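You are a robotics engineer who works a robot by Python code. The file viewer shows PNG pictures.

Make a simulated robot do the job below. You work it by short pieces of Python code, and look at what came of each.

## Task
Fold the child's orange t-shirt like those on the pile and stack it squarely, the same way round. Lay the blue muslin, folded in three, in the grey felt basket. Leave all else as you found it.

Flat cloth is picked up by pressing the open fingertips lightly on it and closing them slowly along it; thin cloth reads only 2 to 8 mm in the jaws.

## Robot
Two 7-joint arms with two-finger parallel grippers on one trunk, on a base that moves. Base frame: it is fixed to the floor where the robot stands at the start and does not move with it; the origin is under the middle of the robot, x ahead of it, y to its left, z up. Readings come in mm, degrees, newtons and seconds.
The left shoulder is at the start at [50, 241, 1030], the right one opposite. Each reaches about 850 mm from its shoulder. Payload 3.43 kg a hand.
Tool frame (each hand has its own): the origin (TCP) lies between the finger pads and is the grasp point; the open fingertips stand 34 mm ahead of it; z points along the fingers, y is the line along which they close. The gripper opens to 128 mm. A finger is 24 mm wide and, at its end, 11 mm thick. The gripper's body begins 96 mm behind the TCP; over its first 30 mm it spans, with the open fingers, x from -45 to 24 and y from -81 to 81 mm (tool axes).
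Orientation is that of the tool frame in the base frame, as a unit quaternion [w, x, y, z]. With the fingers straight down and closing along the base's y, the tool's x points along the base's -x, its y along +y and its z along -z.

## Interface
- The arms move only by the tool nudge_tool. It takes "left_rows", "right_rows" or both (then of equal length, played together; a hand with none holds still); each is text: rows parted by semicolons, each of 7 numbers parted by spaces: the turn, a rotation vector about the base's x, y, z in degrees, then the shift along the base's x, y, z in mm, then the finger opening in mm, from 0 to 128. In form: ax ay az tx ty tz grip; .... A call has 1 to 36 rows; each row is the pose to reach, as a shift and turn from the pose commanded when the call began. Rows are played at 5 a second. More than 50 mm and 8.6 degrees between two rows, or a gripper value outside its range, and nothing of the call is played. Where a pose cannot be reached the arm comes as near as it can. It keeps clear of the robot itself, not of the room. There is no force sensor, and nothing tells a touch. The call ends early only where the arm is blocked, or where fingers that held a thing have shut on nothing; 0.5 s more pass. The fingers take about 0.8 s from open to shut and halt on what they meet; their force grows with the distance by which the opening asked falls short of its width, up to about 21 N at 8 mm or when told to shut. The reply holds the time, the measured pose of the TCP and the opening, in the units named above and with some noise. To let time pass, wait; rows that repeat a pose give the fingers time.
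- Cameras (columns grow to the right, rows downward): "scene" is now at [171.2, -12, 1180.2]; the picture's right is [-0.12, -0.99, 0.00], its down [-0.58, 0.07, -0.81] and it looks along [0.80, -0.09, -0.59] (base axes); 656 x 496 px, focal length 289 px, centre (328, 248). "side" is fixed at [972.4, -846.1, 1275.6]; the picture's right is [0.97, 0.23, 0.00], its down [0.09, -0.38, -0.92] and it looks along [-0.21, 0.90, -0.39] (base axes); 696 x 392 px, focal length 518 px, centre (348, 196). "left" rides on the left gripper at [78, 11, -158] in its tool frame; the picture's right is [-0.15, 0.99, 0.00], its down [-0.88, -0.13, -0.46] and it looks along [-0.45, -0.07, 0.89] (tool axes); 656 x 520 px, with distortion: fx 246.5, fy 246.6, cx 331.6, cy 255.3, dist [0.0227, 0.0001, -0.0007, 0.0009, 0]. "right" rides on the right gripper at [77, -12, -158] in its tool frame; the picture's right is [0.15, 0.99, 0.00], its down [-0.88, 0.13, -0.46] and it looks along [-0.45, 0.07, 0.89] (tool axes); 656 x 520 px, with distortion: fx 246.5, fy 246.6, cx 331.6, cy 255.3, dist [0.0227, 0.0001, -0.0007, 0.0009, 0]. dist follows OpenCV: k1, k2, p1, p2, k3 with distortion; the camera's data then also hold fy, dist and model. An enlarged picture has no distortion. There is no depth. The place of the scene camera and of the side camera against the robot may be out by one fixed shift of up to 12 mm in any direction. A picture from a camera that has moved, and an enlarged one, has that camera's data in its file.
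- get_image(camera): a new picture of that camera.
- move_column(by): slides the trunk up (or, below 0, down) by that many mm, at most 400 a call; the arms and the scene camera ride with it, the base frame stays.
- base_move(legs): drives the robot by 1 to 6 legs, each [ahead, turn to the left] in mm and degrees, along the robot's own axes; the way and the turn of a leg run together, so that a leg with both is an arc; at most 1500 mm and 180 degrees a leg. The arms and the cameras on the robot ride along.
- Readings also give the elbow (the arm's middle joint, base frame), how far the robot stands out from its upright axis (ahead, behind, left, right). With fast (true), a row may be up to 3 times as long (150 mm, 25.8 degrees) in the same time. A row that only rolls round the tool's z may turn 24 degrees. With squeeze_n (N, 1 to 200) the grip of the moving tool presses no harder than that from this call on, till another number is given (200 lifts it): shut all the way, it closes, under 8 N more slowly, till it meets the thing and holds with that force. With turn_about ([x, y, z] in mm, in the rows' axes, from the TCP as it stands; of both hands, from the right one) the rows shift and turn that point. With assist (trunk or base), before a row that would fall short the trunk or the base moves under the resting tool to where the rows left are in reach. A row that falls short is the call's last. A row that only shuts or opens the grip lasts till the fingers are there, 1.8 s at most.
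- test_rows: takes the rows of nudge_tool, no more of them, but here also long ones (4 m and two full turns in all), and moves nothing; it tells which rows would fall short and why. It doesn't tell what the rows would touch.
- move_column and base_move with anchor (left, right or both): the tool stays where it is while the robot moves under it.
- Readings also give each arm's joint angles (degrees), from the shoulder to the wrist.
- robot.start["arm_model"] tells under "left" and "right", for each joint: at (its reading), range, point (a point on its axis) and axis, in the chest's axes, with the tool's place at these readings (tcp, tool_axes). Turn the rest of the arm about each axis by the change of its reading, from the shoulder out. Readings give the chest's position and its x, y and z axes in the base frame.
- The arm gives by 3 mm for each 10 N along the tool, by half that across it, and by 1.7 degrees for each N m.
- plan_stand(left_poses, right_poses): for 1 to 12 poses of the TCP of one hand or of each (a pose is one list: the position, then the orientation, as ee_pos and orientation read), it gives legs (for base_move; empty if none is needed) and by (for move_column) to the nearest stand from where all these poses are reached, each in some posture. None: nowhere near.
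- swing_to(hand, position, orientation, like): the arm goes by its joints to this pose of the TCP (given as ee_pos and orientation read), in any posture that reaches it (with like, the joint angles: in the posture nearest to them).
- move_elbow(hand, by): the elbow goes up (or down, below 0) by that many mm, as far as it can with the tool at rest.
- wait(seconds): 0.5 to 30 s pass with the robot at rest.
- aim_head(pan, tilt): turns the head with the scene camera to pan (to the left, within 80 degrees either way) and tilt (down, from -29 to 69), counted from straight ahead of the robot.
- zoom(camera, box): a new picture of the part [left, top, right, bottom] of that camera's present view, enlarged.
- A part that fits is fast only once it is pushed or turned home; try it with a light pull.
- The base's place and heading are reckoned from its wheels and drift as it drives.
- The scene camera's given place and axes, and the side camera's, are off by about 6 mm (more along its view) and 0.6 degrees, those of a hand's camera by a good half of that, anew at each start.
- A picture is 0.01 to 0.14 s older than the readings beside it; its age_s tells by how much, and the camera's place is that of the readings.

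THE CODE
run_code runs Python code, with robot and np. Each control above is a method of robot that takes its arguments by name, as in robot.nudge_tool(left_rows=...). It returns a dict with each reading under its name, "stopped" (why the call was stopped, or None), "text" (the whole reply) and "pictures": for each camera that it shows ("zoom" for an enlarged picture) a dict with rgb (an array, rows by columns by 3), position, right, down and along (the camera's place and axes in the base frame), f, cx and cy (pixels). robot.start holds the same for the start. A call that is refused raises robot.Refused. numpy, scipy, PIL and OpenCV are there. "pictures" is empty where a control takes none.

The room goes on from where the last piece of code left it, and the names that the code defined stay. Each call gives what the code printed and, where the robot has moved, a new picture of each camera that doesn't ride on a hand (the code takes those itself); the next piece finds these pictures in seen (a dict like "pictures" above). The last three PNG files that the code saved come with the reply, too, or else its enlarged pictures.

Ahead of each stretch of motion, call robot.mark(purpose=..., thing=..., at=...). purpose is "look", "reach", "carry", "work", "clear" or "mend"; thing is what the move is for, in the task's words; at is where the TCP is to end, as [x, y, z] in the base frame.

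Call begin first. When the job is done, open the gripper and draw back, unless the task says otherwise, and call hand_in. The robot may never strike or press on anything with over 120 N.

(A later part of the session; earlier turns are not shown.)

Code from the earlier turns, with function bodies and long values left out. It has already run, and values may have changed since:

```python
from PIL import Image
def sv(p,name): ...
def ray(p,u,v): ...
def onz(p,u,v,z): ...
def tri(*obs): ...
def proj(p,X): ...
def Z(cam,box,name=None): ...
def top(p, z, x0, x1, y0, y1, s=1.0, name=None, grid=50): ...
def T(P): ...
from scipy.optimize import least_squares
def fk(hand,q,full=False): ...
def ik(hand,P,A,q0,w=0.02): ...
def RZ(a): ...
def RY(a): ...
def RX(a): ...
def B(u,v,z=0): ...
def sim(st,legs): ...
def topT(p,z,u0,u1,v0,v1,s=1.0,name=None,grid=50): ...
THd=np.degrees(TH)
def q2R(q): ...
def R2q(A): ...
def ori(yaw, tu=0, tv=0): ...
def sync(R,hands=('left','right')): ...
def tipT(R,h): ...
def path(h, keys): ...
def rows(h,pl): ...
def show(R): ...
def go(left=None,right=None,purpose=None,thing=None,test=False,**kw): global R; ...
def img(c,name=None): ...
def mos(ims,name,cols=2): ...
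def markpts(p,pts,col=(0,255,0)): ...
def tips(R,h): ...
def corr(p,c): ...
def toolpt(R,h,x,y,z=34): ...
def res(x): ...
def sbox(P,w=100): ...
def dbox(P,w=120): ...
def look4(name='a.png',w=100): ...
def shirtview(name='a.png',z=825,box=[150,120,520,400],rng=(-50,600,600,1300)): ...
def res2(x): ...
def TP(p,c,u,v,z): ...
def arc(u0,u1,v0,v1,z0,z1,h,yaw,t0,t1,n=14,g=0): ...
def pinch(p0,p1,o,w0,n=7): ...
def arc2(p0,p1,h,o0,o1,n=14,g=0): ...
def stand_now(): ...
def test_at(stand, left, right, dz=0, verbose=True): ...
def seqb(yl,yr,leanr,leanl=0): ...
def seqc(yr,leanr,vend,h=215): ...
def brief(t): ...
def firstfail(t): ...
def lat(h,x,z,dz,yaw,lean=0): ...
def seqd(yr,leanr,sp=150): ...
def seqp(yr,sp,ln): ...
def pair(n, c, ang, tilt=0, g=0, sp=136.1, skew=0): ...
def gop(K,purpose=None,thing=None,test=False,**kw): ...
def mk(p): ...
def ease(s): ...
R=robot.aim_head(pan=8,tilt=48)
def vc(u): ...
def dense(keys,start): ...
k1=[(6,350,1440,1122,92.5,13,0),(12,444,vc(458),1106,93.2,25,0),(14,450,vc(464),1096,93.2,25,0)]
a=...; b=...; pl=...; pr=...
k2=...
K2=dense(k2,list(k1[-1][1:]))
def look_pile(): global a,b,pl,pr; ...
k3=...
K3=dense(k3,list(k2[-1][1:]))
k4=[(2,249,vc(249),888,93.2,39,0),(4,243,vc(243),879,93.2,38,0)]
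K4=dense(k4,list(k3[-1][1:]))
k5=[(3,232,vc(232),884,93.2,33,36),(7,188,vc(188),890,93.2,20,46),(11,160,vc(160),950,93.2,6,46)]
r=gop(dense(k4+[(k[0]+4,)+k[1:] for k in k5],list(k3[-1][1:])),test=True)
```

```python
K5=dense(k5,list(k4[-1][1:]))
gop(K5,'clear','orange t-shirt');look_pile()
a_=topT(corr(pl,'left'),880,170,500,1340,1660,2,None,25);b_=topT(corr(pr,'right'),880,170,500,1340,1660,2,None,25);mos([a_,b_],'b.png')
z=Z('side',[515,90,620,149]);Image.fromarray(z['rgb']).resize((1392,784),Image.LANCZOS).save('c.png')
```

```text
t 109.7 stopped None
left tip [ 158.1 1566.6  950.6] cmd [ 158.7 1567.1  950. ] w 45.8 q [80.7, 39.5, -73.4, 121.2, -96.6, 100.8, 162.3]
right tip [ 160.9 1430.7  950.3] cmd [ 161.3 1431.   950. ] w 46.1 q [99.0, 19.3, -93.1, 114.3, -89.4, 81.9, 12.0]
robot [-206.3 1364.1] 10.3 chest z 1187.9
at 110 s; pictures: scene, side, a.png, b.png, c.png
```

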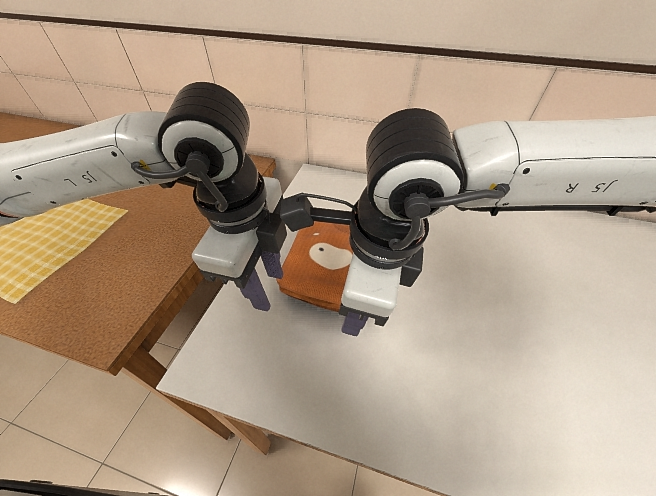

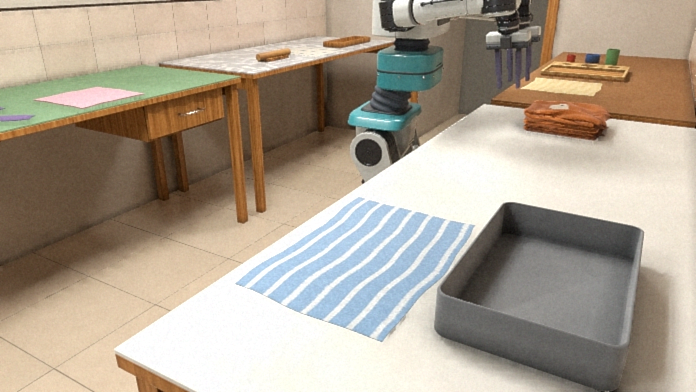

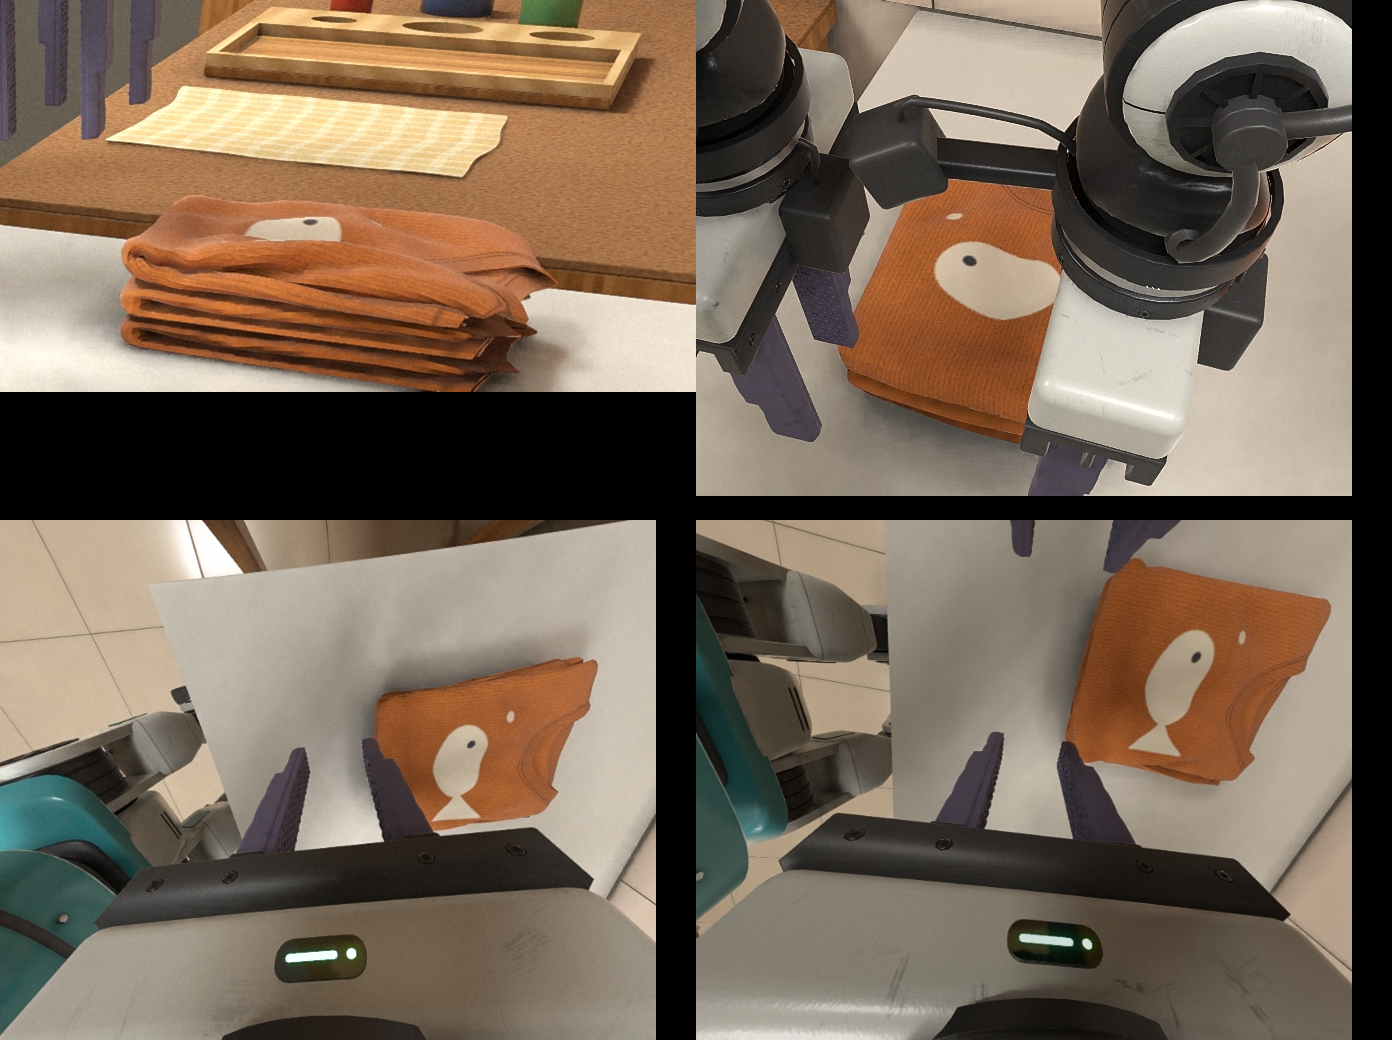

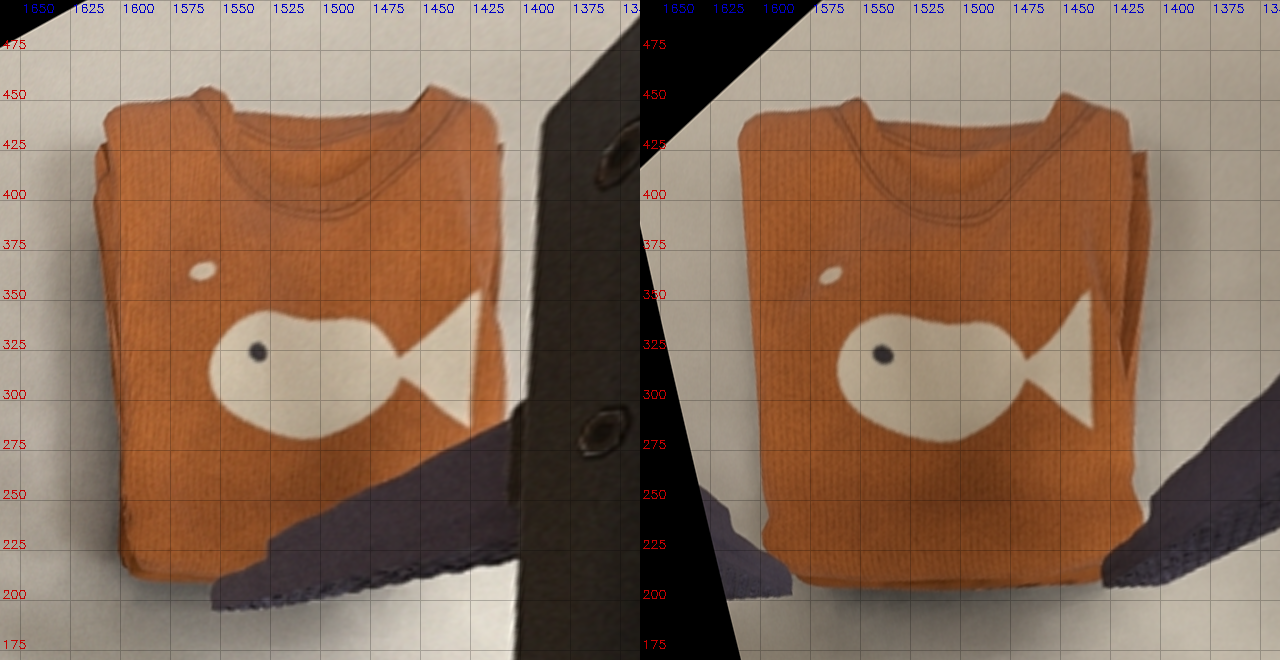

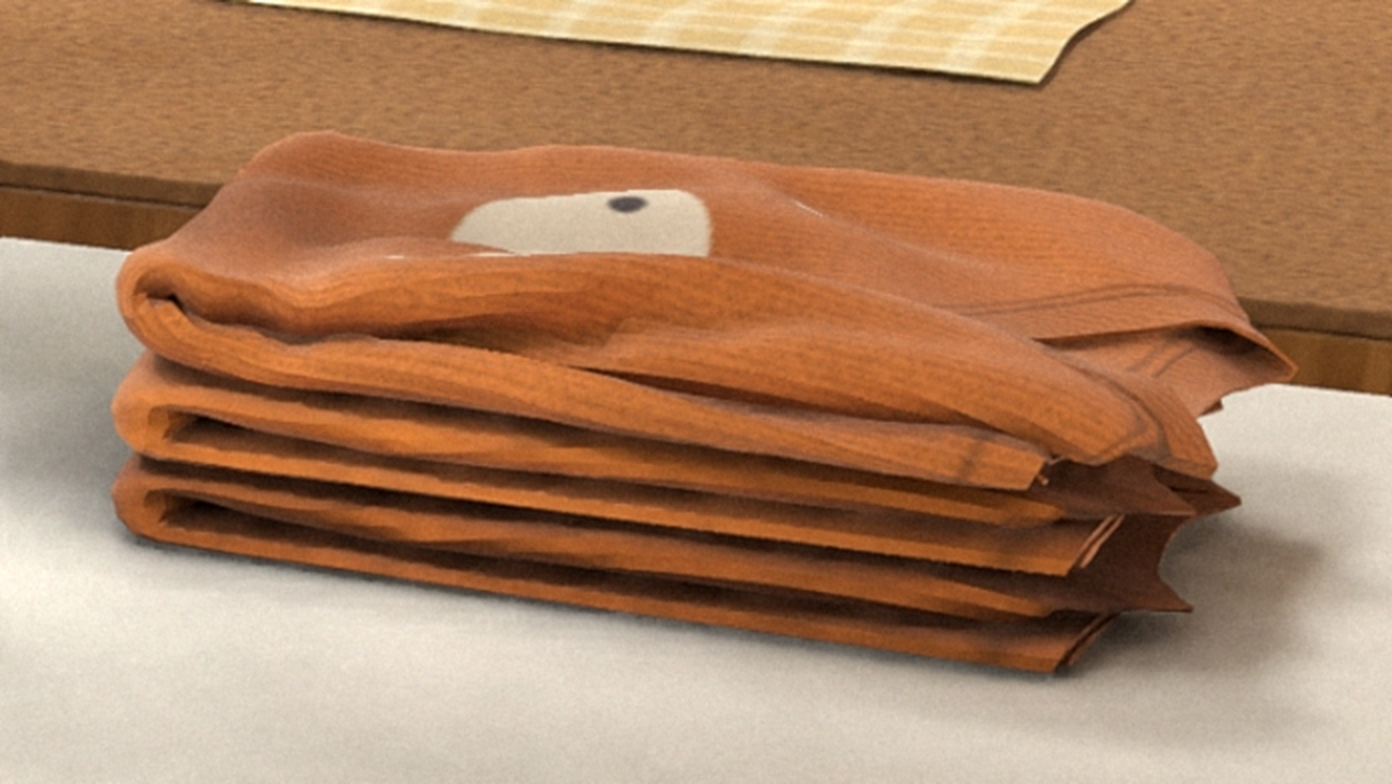

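```python
def seqm(un=62,uf=288):
    L=[];Rr=[]
    for v,z,t,yl in [(560,930,0,225),(607,860,0,180),(607,821,0,180),(595,1020,0,180),(600,930,0,180),(510,835,10,180),(470,835,0,180),(352,860,0,180),(352,821,0,180),(470,930,0,180),(575,835,-5,180),(620,835,6,180)]:
        L.append(((uf,v+(60 if yl>180 else 0),z),ori(yl,0,t),40));Rr.append(((un+(60 if yl>180 else 0),v-(60 if yl>180 else 0),z),ori(yl-360,0,t),40))
    return L,Rr
for st in [(-232,455,0),(-215,465,0),(-215,485,-4),(-200,470,0),(-215,440,4)]:
    print(st,brief(test_at(st,*seqm(),verbose=False)))
def seqk():
    L=[];Rr=[]
    for u,z,t in [(300,1070,5),(480,1050,20),(540,960,25),(480,890,18),(432,838,10),(420,850,0),(420,960,0)]:
        L.append(((u,540,z),ori(270,t),0));Rr.append(((u,340,z),ori(-90,t),0))
    return L,Rr
for st in [(-215,465,0),(-200,470,0),(-175,465,0)]:
    print(st,brief(test_at(st,*seqk(),verbose=False)))
```

```text
(-232, 455, 0) every row is in reach
(-215, 465, 0) every row is in reach
(-215, 485, -4) every row is in reach
(-200, 470, 0) every row is in reach
(-215, 440, 4) left: row 9 (row 9: the robot's body; short by 13.0 mm and 0.0 degrees
(-215, 465, 0) left: row 3 (row 3: joint 4 at its end (1 is at the shoulder); short by 6.0 mm and 0.0 degrees
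(-200, 470, 0) every row is in reach
(-175, 465, 0) every row is in reach
at 110 s; pictures: scene, side
```

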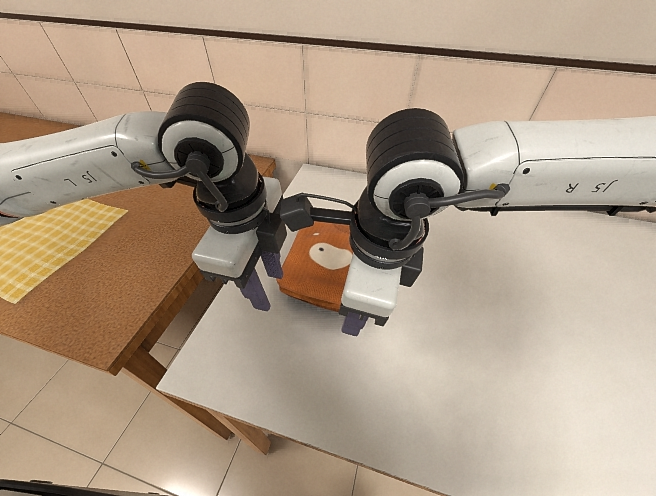

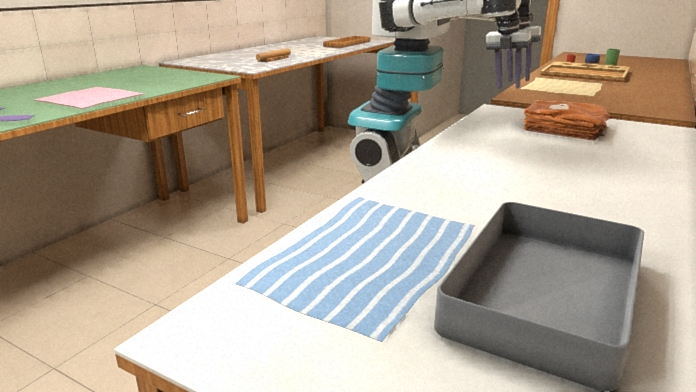

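```python
st=R['robot x, y, heading'];goal=B(-188,482);hg=THd+0.5
def mk(p): return [[-60,-45],[20,p[0]],[p[1],0],[80,hg-st[2]+45-p[0]]]
q=least_squares(lambda p:sim(st,mk(p))[:2]-goal[:2],[-55,800]);legs=[[round(float(a),1) for a in l] for l in mk(q.x)]
print(legs)
for i in range(1,5):
    s_=sim(st,legs[:i]);print(T([s_[0],s_[1],0]),s_[2]-THd)
robot.mark(purpose='reach',thing='blue muslin',at=B(180,600,984).round(1).tolist())
R=robot.base_move(legs=legs);sync(R);show(R)
R=robot.aim_head(pan=-3,tilt=55)
sn=img('scene');topT(corr(sn,'scene'),821,-50,750,0,900,1.1,'a.png');
pl=img('left');pr=img('right');mos([pl['rgb'],pr['rgb']],'b.png')
```

```text
[[-60.0, -45.0], [20.0, -54.3], [827.3, 0.0], [80.0, 89.5]]
[-263.4 1376.5    0. ] -34.7
[-254.3 1359.5    0. ] -89.00000000000001
[-239.9  532.3    0. ] -89.00000000000001
[-188.2  482.     0. ] 0.49999999999999645
t 122.8 stopped None
left tip [204.1 614.1 950.3] cmd [204.1 614.1 950.3] w 45.8 q [80.5, 39.3, -73.6, 121.0, -96.8, 100.8, 162.2]
right tip [185.1 479.9 950.3] cmd [185.1 479.9 950.3] w 46.1 q [99.3, 19.2, -93.7, 114.3, -89.4, 81.3, 12.1]
robot [-188.4  469.5] 1.2 chest z 1189.4
at 124 s; pictures: scene, side, a.png, b.png
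```

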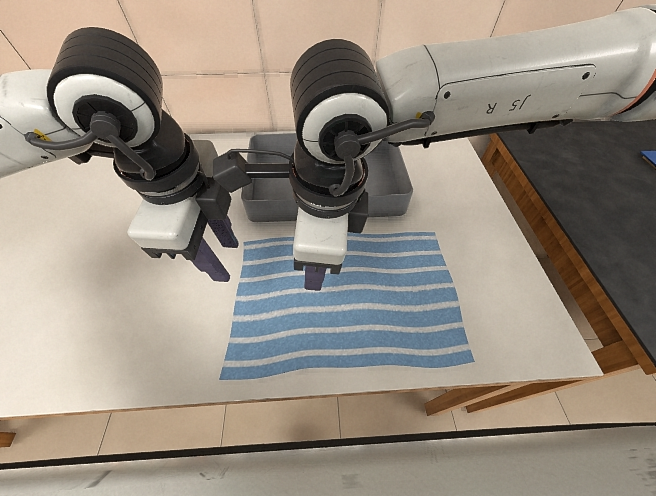

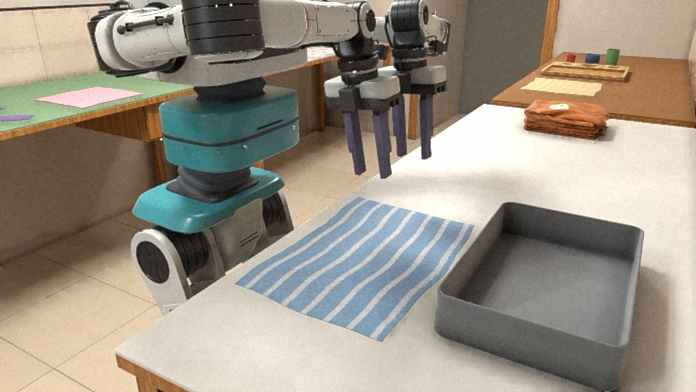

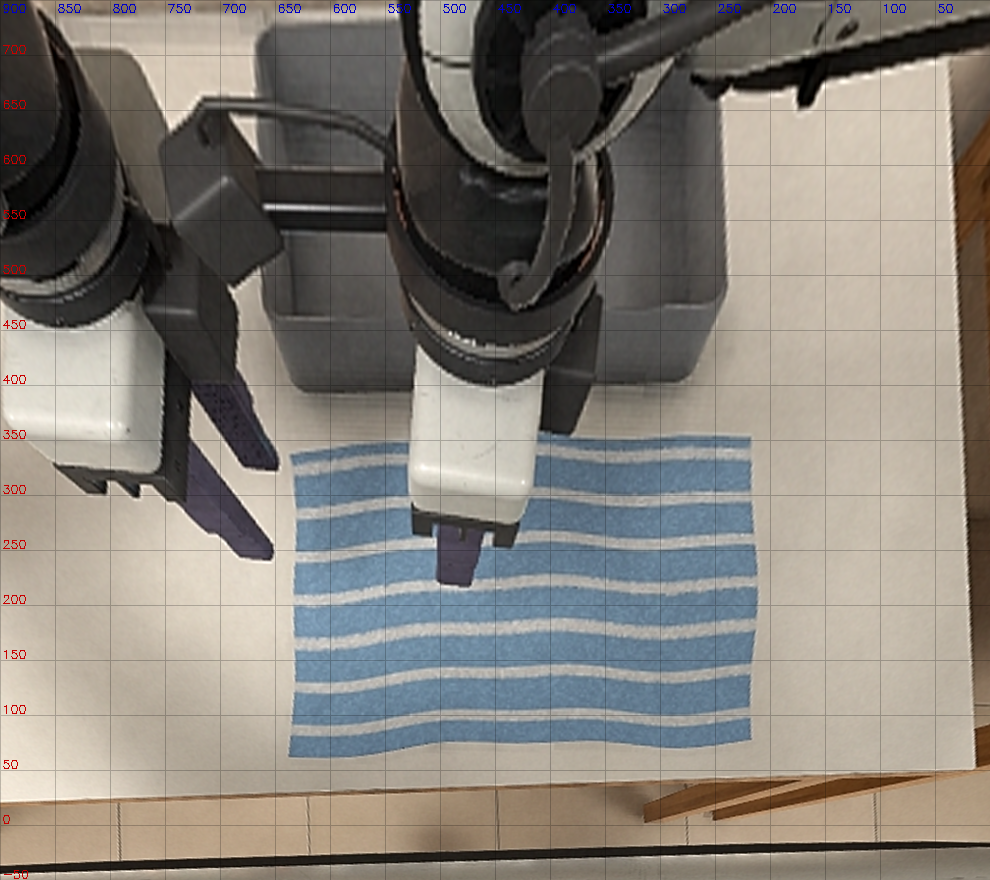

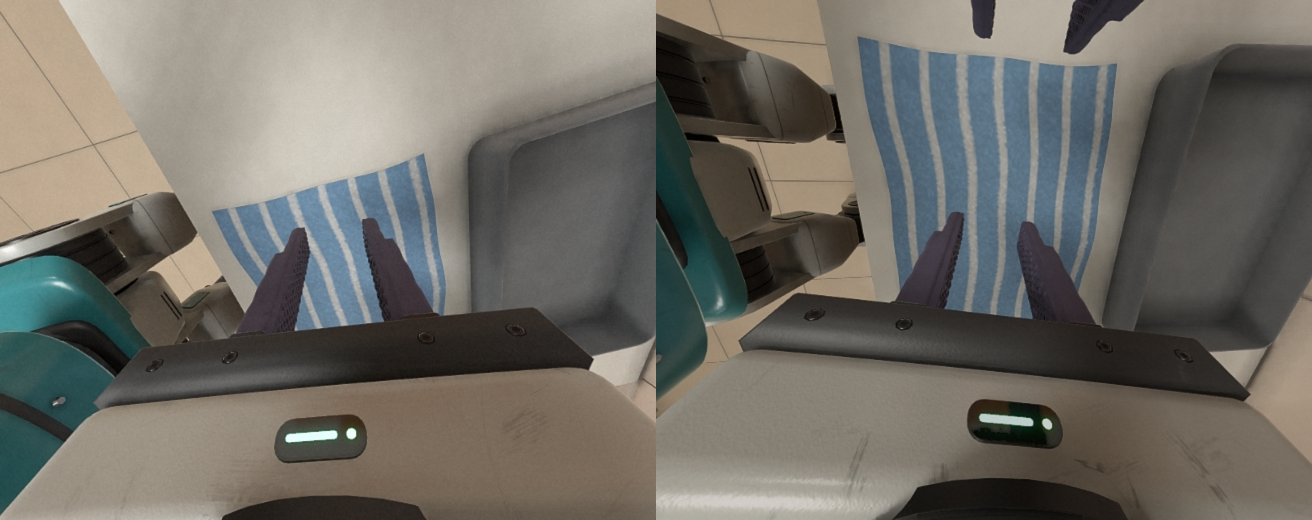

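```python
oL=ori(181,0,-1.3);oR=ori(-179,0,-1.3)
L=[(6,(280,625,930),ori(228,2),38),(13,(316,621,848),oL,34)];Rr=[(6,(115,530,925),ori(-132,2,2),38),(13,(86,621,848),oR,34)]
r=go(L+[(16,(316,621,819),oL,34)],Rr+[(16,(86,621,819),oR,34)],test=True)
if 'every row' in r['text']:
    go(L,Rr,'reach','blue muslin')
    pl=img('left');pr=img('right')
    a_=topT(corr(pl,'left'),821,200,450,520,720,2.8,None,25);b_=topT(corr(pr,'right'),821,20,270,520,720,2.8,None,25);mos([a_,b_],'b.png')
```

```text
every row is in reach
t 127.0 stopped None
left tip [315.5 620.9 847.3] cmd [316. 621. 848.] w 35.8 q [75.7, 30.0, -82.2, 86.1, -101.6, 88.8, 55.0]
right tip [ 86.2 620.9 847.5] cmd [ 86. 621. 848.] w 34.9 q [89.0, -16.0, -102.3, 90.2, -90.3, 79.3, 106.6]
robot [-188.4  469.4] 1.2 chest z 1189.4
at 127 s; pictures: scene, side, b.png
```

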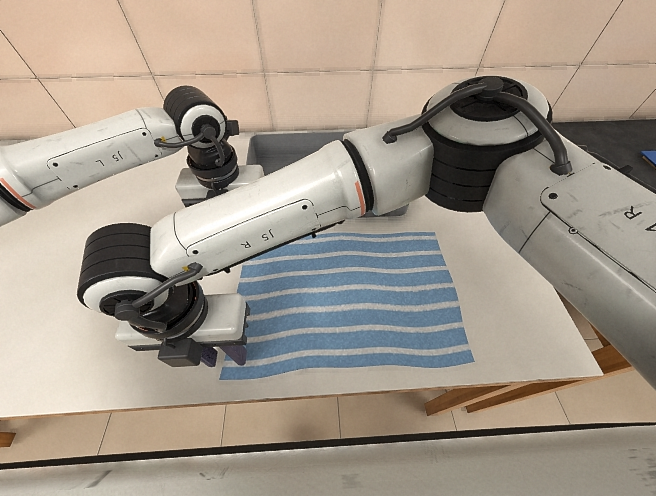

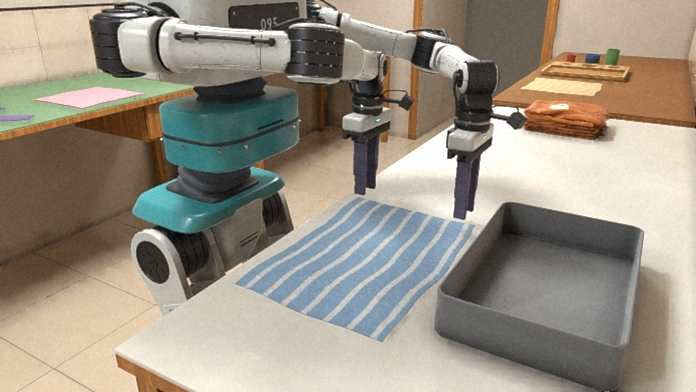

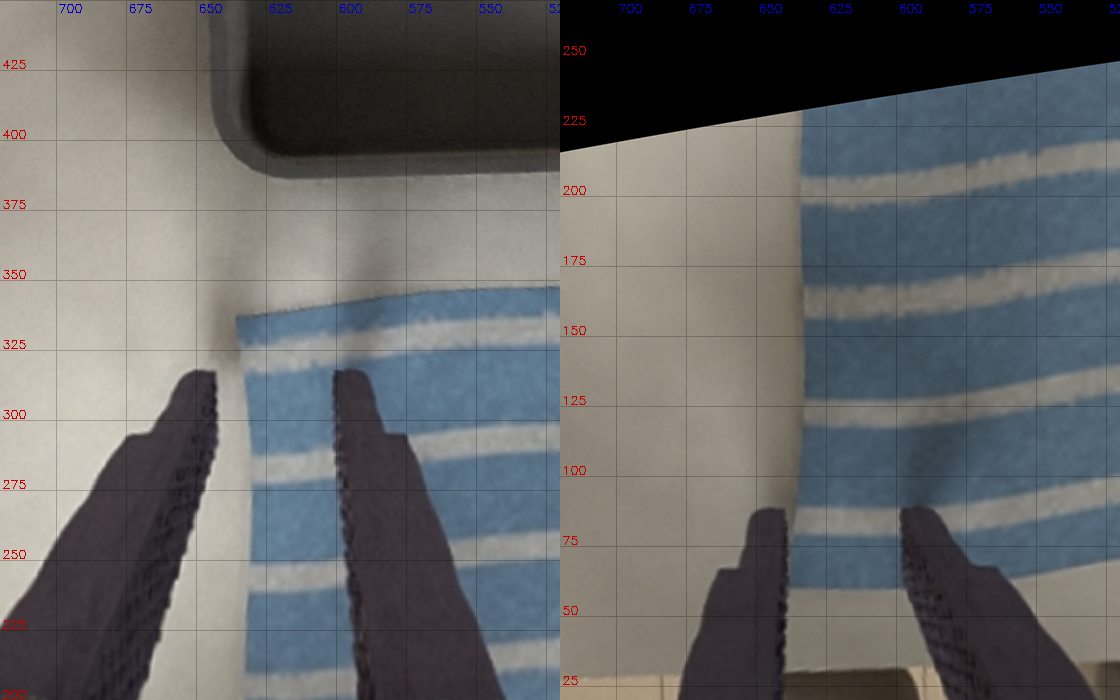

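```python
go([(5,(319,620,818.7),oL,34)],[(5,(82,622,818.7),oR,34)],'reach','blue muslin')
go(pinch((319,620,818.7),(319,620,818.7),oL,34,7),pinch((82,622,818.7),(82,622,818.7),oR,34,7),'reach','blue muslin')
def look_m(name='a.png'):
    zl=Z('left',[255,160,415,287]);zr=Z('right',[255,160,415,287])
    a=Z('side',dbox(tipT(R,'left')+[-25,0,0],110));b=Z('side',dbox(tipT(R,'right')+[-25,0,0],110))
    mos([zl['rgb'],zr['rgb'],a['rgb'],b['rgb']],name)
look_m()
```

```text
t 128.2 stopped None
left tip [319.  619.8 821.8] cmd [319.  620.  818.7] w 35.8 q [73.4, 29.0, -83.2, 83.7, -103.5, 85.9, 53.9]
right tip [ 82.1 621.9 821.1] cmd [ 82.  622.  818.7] w 35.2 q [86.4, -16.9, -105.4, 89.2, -92.8, 77.0, 107.0]
robot [-188.4  469.5] 1.2 chest z 1189.7
t 136.2 stopped None
left tip [319.4 618.6 822.1] cmd [319.  620.  818.7] w 2.6 q [73.4, 29.0, -83.2, 83.7, -103.5, 85.9, 53.8]
right tip [ 82.  622.  821.5] cmd [ 82.  622.  818.7] w 2.6 q [86.6, -17.0, -105.4, 89.4, -93.0, 77.0, 107.5]
robot [-188.4  469.4] 1.2 chest z 1189.4
at 136 s; pictures: scene, side, a.png
```

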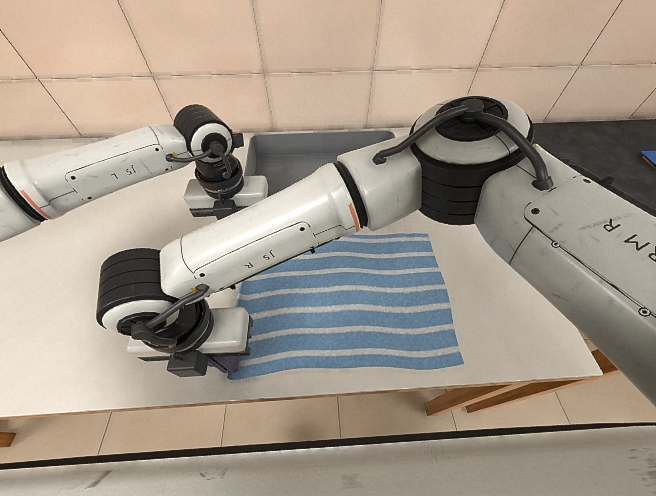

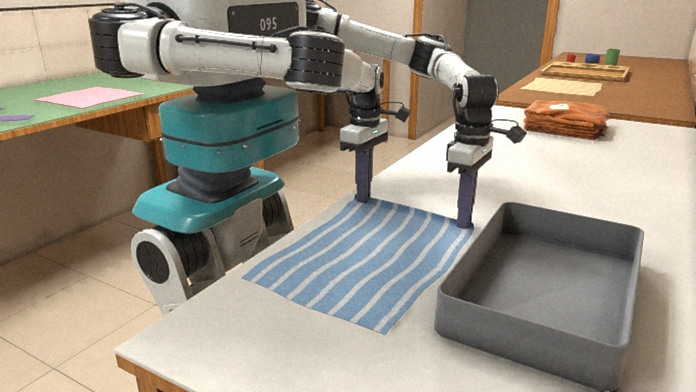

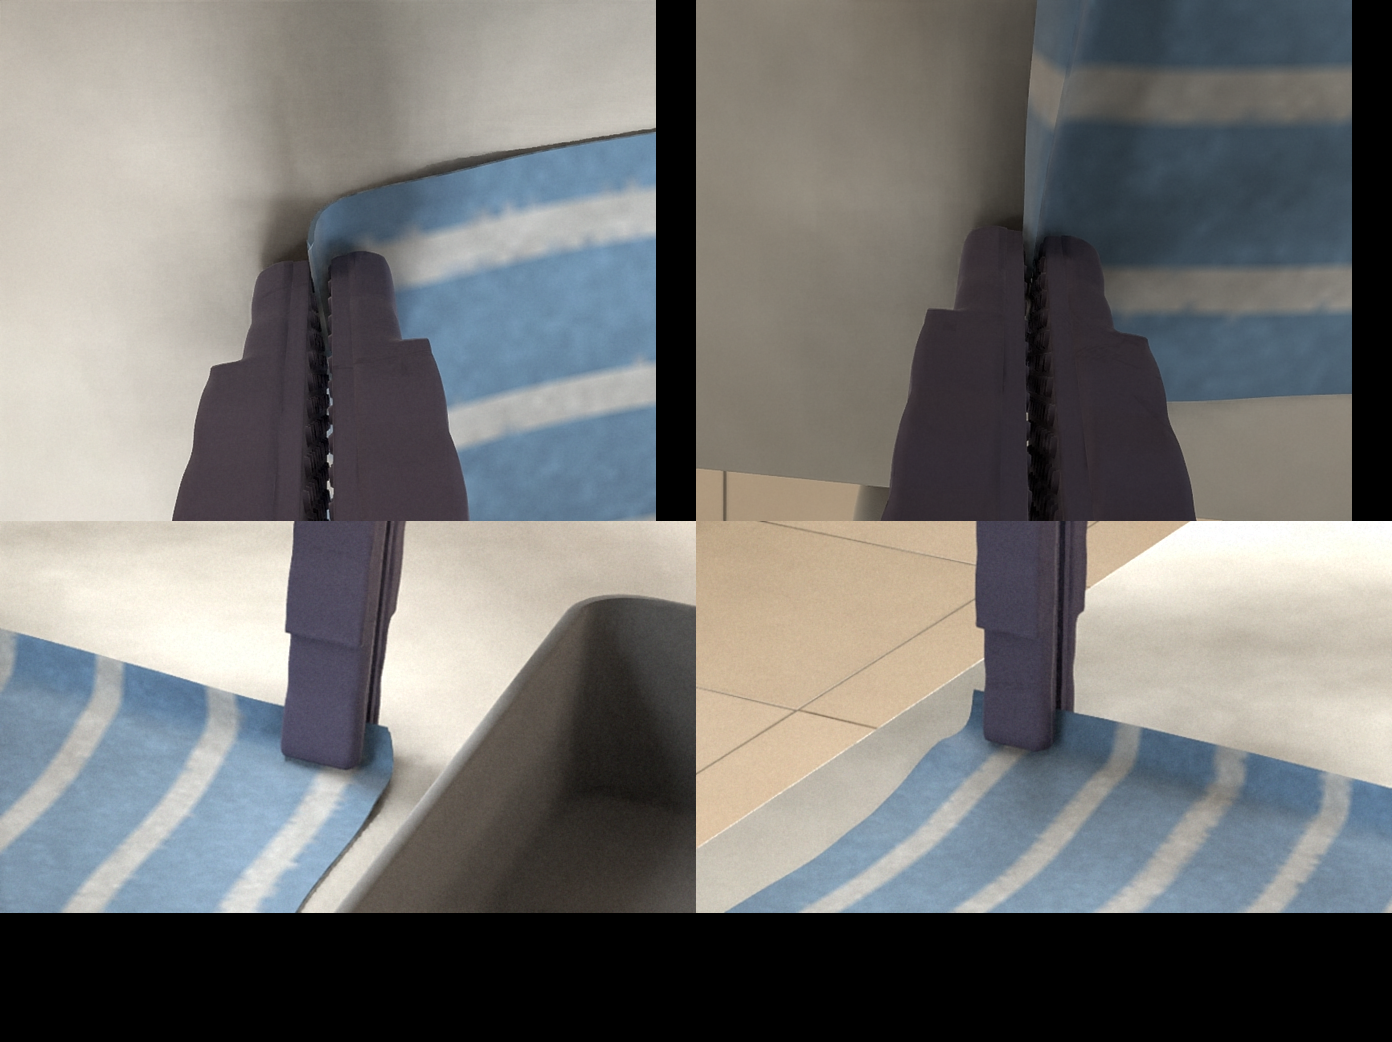

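```python
for t in (14,10,6):
    L=arc2((319,620,823),(328,422,832),82,oL,ori(182,0,t),15);Rr=arc2((82,622,823),(91,420,832),82,oR,ori(-178,0,t),15)
    r=go(L,Rr,test=True)
    if 'every row' in r['text']: break
print(t)
if 'every row' in r['text']:
    go(L,Rr,'work','blue muslin');look_m()
    pl=img('left');pr=img('right')
    a_=topT(corr(pl,'left'),823,30,400,200,560,1.8,None,25);b_=topT(corr(pr,'right'),823,30,400,200,560,1.8,None,25);mos([a_,b_],'b.png')
```

```text
left hand would fall short: row 14, 15 (row 14: the arm would meet the robot's body; short by 15.0 mm and 1.0 degrees; no clear posture reaches the last pose from here; it does with the base 100.0 mm ahead and 0.0 to the left and the trunk moved by -300.0; it does with the tool turned by [-13.0, -7.0, -3.0] degrees about the base axes; with assist the robot looks for a place from which the rows are in reach)
every row is in reach
10
t 139.7 stopped None
left tip [327.8 422.5 831.7] cmd [328. 422. 832.] w 2.6 q [78.6, -16.4, -89.7, 40.8, -105.5, 92.0, 58.6]
right tip [ 90.7 420.2 831.5] cmd [ 91. 420. 832.] w 2.6 q [86.2, 32.8, -107.8, 132.9, -108.4, 68.3, 102.4]
robot [-188.4  469.5] 1.2 chest z 1190.1
at 140 s; pictures: scene, side, a.png, b.png
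```

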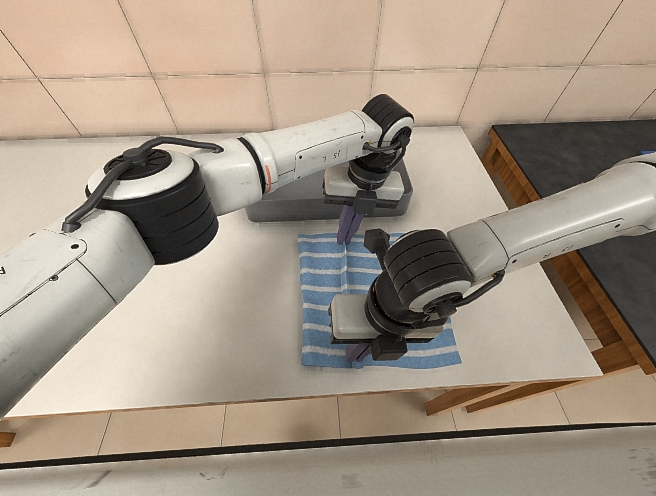

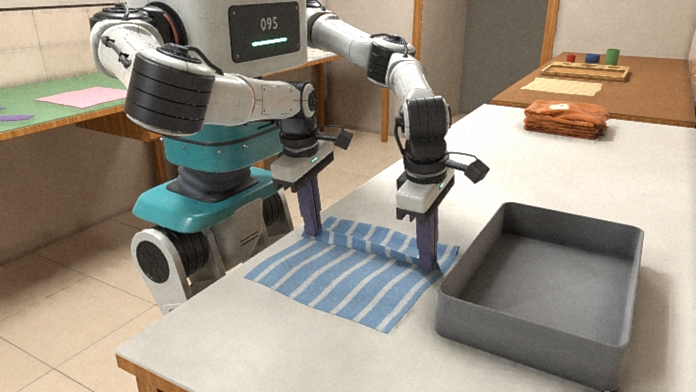

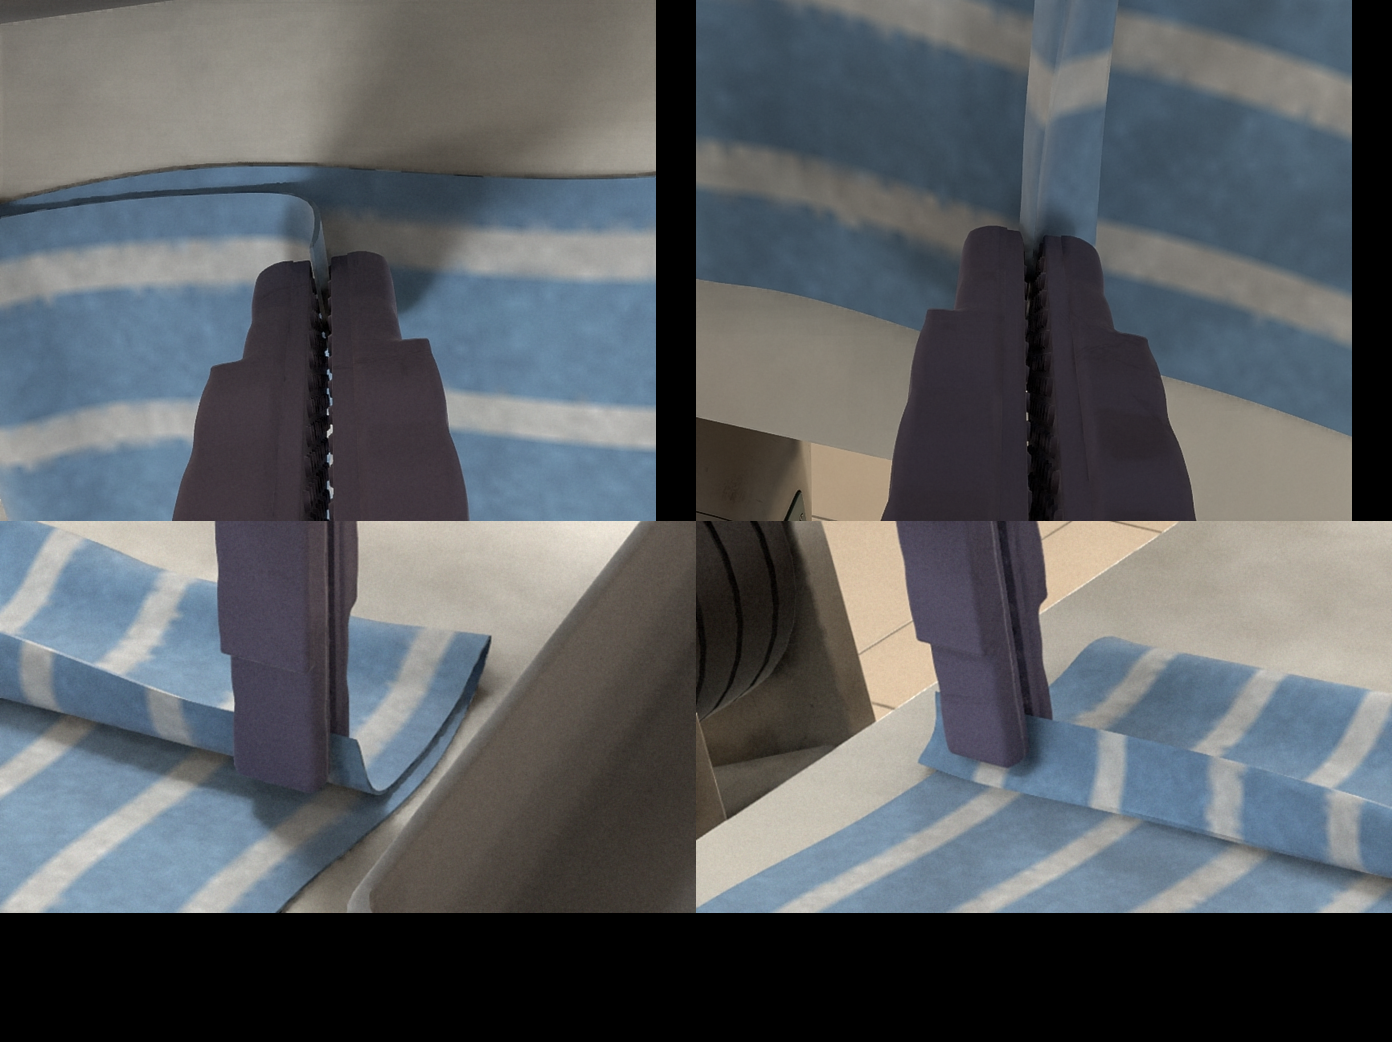

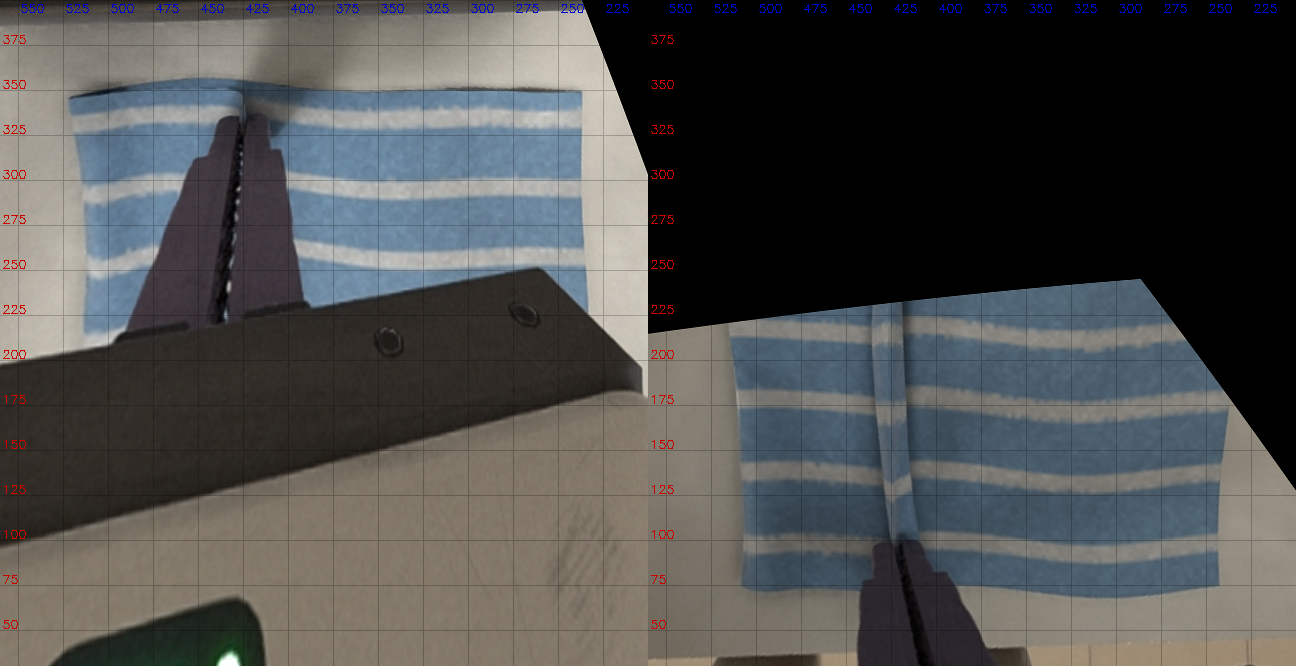

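```python
L=[(2,(329,417,828),ori(182,0,7),0),(5,(329,402,828),ori(182,0,1),34),(8,(329,378,829),ori(182,0,-3),36),(12,(329,378,890),ori(186,0,-3),36)]
Rr=[(2,(91,419,828),ori(-178,0,7),0),(5,(91,404,828),ori(-178,0,1),34),(8,(91,378,829),ori(-178,0,-3),36),(12,(91,372,890),ori(-174,0,-3),36)]
r=go(L,Rr,test=True)
if 'every row' in r['text']:
    go(L,Rr,'clear','blue muslin')
    pl=img('left');pr=img('right')
    a_=topT(corr(pl,'left'),823,30,400,200,560,1.8,None,25);b_=topT(corr(pr,'right'),823,30,400,200,560,1.8,None,25);mos([a_,b_],'b.png');Z('side',[230,190,490,336],'a.png')
def seq2():
    L=[];Rr=[]
    for v,z,t in [(251,860,0),(251,821,0),(370,910,0),(485,830,-10),(530,830,0),(500,821,0)]:
        L.append(((330,v,z),ori(180,0,t),40));Rr.append(((97,v,z),ori(-180,0,t),40))
    return L,Rr
for st in [(-188,469,-14),(-188,469,-17),(-173,467,-15),(-160,465,-15)]:
    print(st,brief(test_at(st,*seq2(),verbose=False)))
```

```text
every row is in reach
t 142.6 stopped None
left tip [329.5 378.5 890.3] cmd [329. 378. 890.] w 34.9 q [82.2, -11.5, -81.9, 49.4, -100.8, 89.5, 64.8]
right tip [ 91.2 372.  890.3] cmd [ 91. 372. 890.] w 34.6 q [97.7, 30.7, -104.0, 134.7, -91.8, 81.0, 98.9]
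robot [-188.4  469.4] 1.2 chest z 1189.8
(-188, 469, -14) left: row 1, 2 (row 1: the robot's body; short by 14.0 mm and 3.0 degrees
(-188, 469, -17) every row is in reach
(-173, 467, -15) every row is in reach
(-160, 465, -15) every row is in reach
at 143 s; pictures: scene, side, b.png, a.png
```

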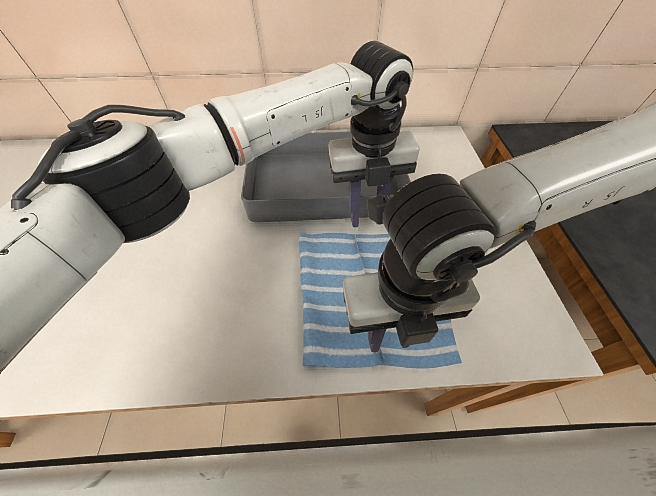

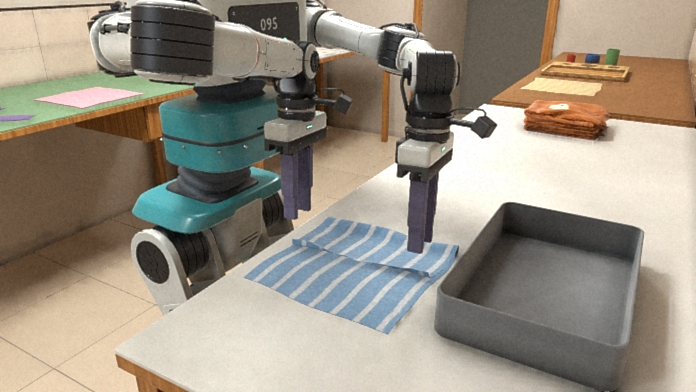

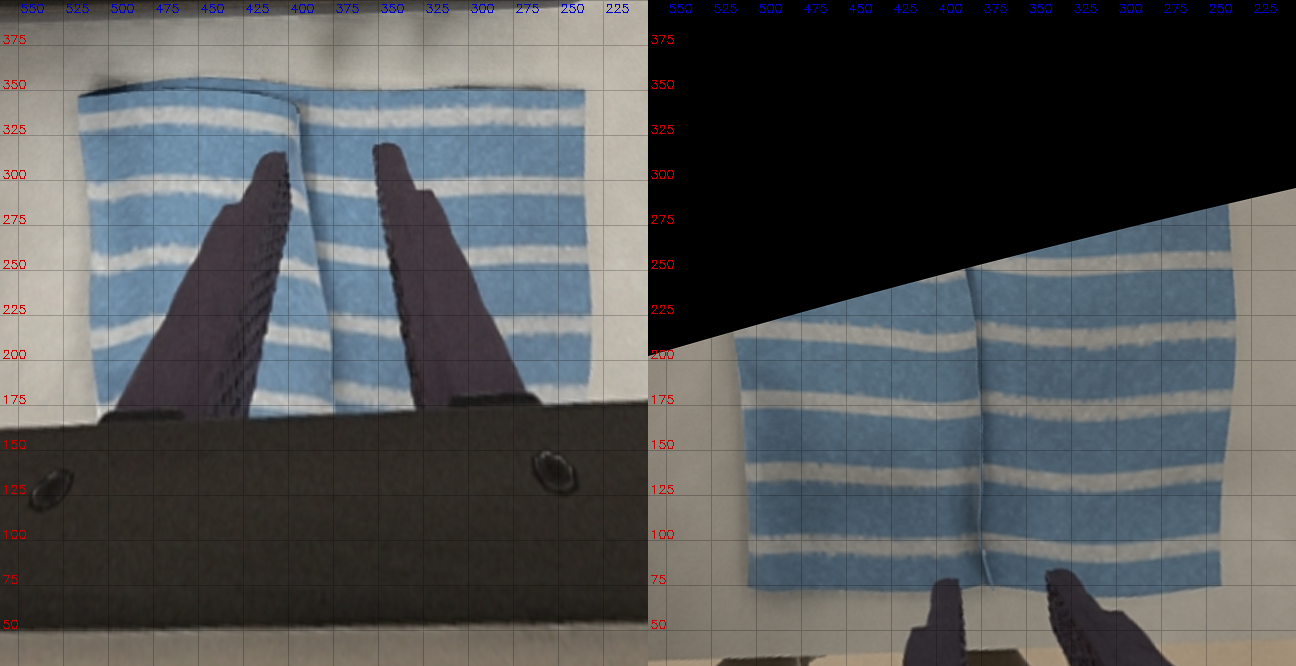

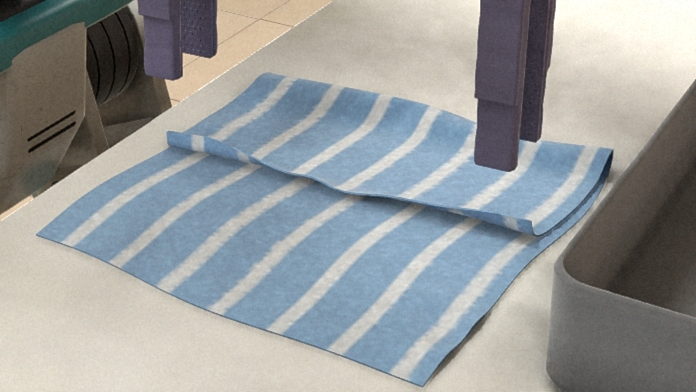

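```python
robot.mark(purpose='reach',thing='blue muslin',at=B(328,252,884).round(1).tolist())
R=robot.base_move(legs=[[15,-17.5]]);sync(R);show(R)
oL=ori(180,0,1.3);oR=ori(-180,0,1.3)
L=[(6,(328,250,846),oL,34)];Rr=[(6,(97,256,846),oR,34)]
r=go(L+[(9,(328,250,819),oL,34)],Rr+[(9,(97,256,819),oR,34)],test=True)
if 'every row' in r['text']:
    go(L,Rr,'reach','blue muslin')
    pl=img('left');pr=img('right')
    a_=topT(corr(pl,'left'),822,30,400,180,540,1.8,None,25);b_=topT(corr(pr,'right'),822,30,400,180,540,1.8,None,25);mos([a_,b_],'b.png')
```

```text
t 144.5 stopped None
left tip [290.1 221.  889.8] cmd [290.1 221.  889.8] w 34.9 q [82.2, -11.6, -82.0, 49.3, -100.7, 89.5, 64.8]
right tip [ 61.6 288.9 890. ] cmd [ 61.6 288.9 890. ] w 34.6 q [97.7, 30.7, -104.0, 134.7, -91.8, 81.0, 98.5]
robot [-172.8  473.9] -16.5 chest z 1189.8
every row is in reach
t 146.2 stopped None
left tip [328. 250. 846.] cmd [328. 250. 846.] w 34.9 q [79.6, -13.6, -84.9, 38.1, -102.9, 87.8, 68.4]
right tip [ 97.2 255.3 845.9] cmd [ 97. 256. 846.] w 34.6 q [92.6, 39.1, -108.8, 128.5, -99.0, 74.3, 73.7]
robot [-172.8  473.9] -16.5 chest z 1189.8
at 146 s; pictures: scene, side, b.png
```

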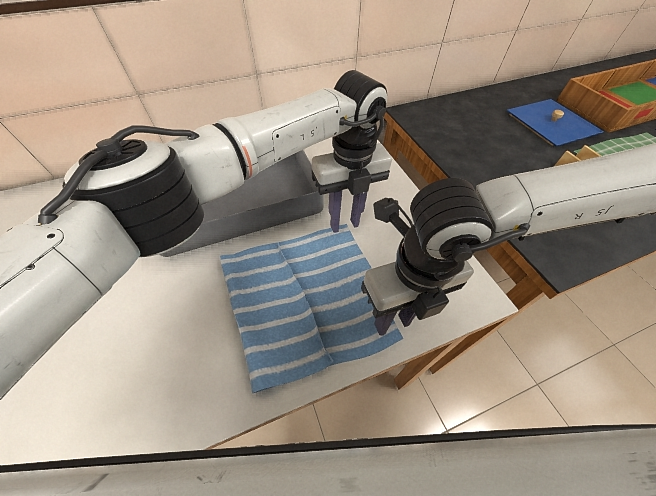

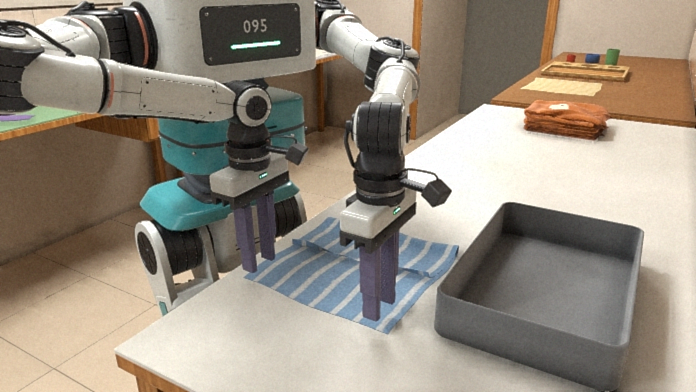

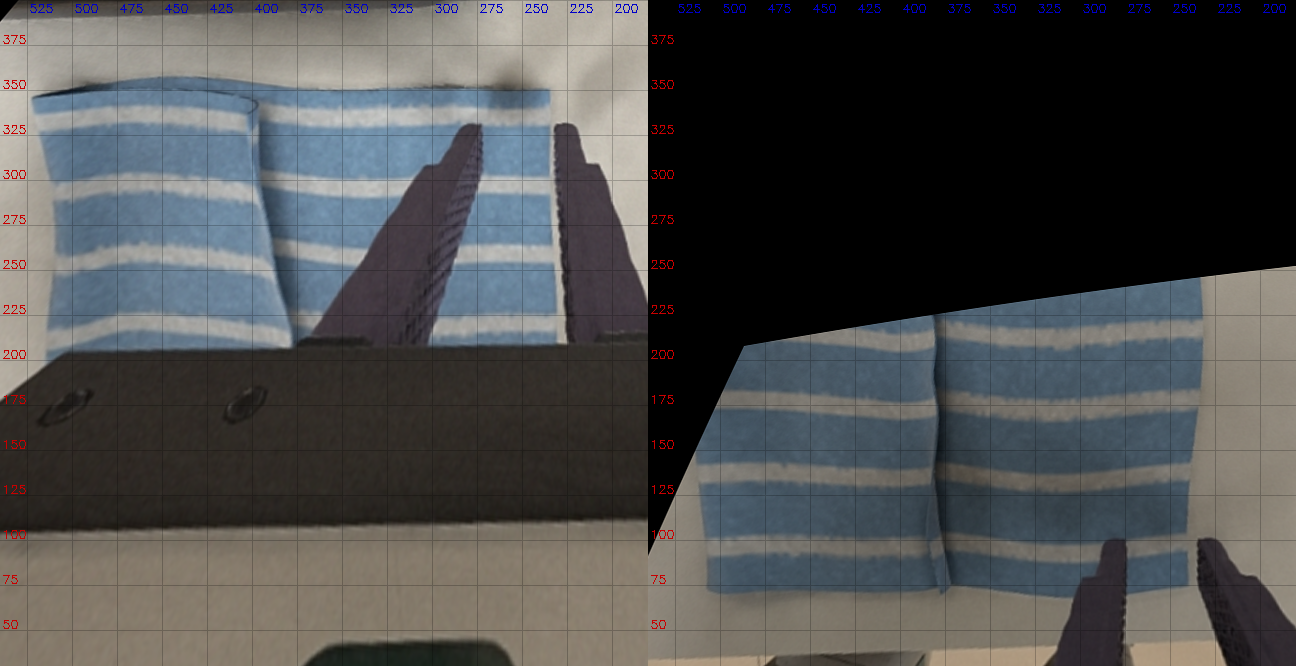

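```python
go([(5,(330,248,819),oL,34)],[(5,(96,254,818.7),oR,34)],'reach','blue muslin')
go(pinch((330,248,819),(330,263,819),oL,34,7),pinch((96,254,818.7),(96,269,818.7),oR,34,7),'reach','blue muslin')
look_m()
pl=img('left');pr=img('right')
a_=topT(corr(pl,'left'),822,30,400,180,540,1.8,None,25);b_=topT(corr(pr,'right'),822,30,400,180,540,1.8,None,25);mos([a_,b_],'b.png')
```

```text
t 147.4 stopped None
left tip [329.9 248.3 821.5] cmd [330. 248. 819.] w 34.9 q [77.4, -15.7, -86.0, 33.2, -103.7, 85.0, 66.0]
right tip [ 96.  254.2 821.2] cmd [ 96.  254.  818.7] w 34.2 q [89.3, 38.8, -110.8, 127.2, -103.4, 72.5, 73.9]
robot [-172.8  473.9] -16.5 chest z 1190.1
t 149.3 stopped None
left tip [329.5 261.2 822. ] cmd [330. 263. 819.] w 2.9 q [77.1, -11.1, -86.1, 40.8, -103.7, 85.7, 68.6]
right tip [ 96.4 268.3 821.5] cmd [ 96.  269.  818.7] w 2.6 q [88.8, 36.2, -110.0, 126.9, -103.4, 72.9, 76.1]
robot [-172.8  473.9] -16.5 chest z 1189.8
at 149 s; pictures: scene, side, a.png, b.png
```

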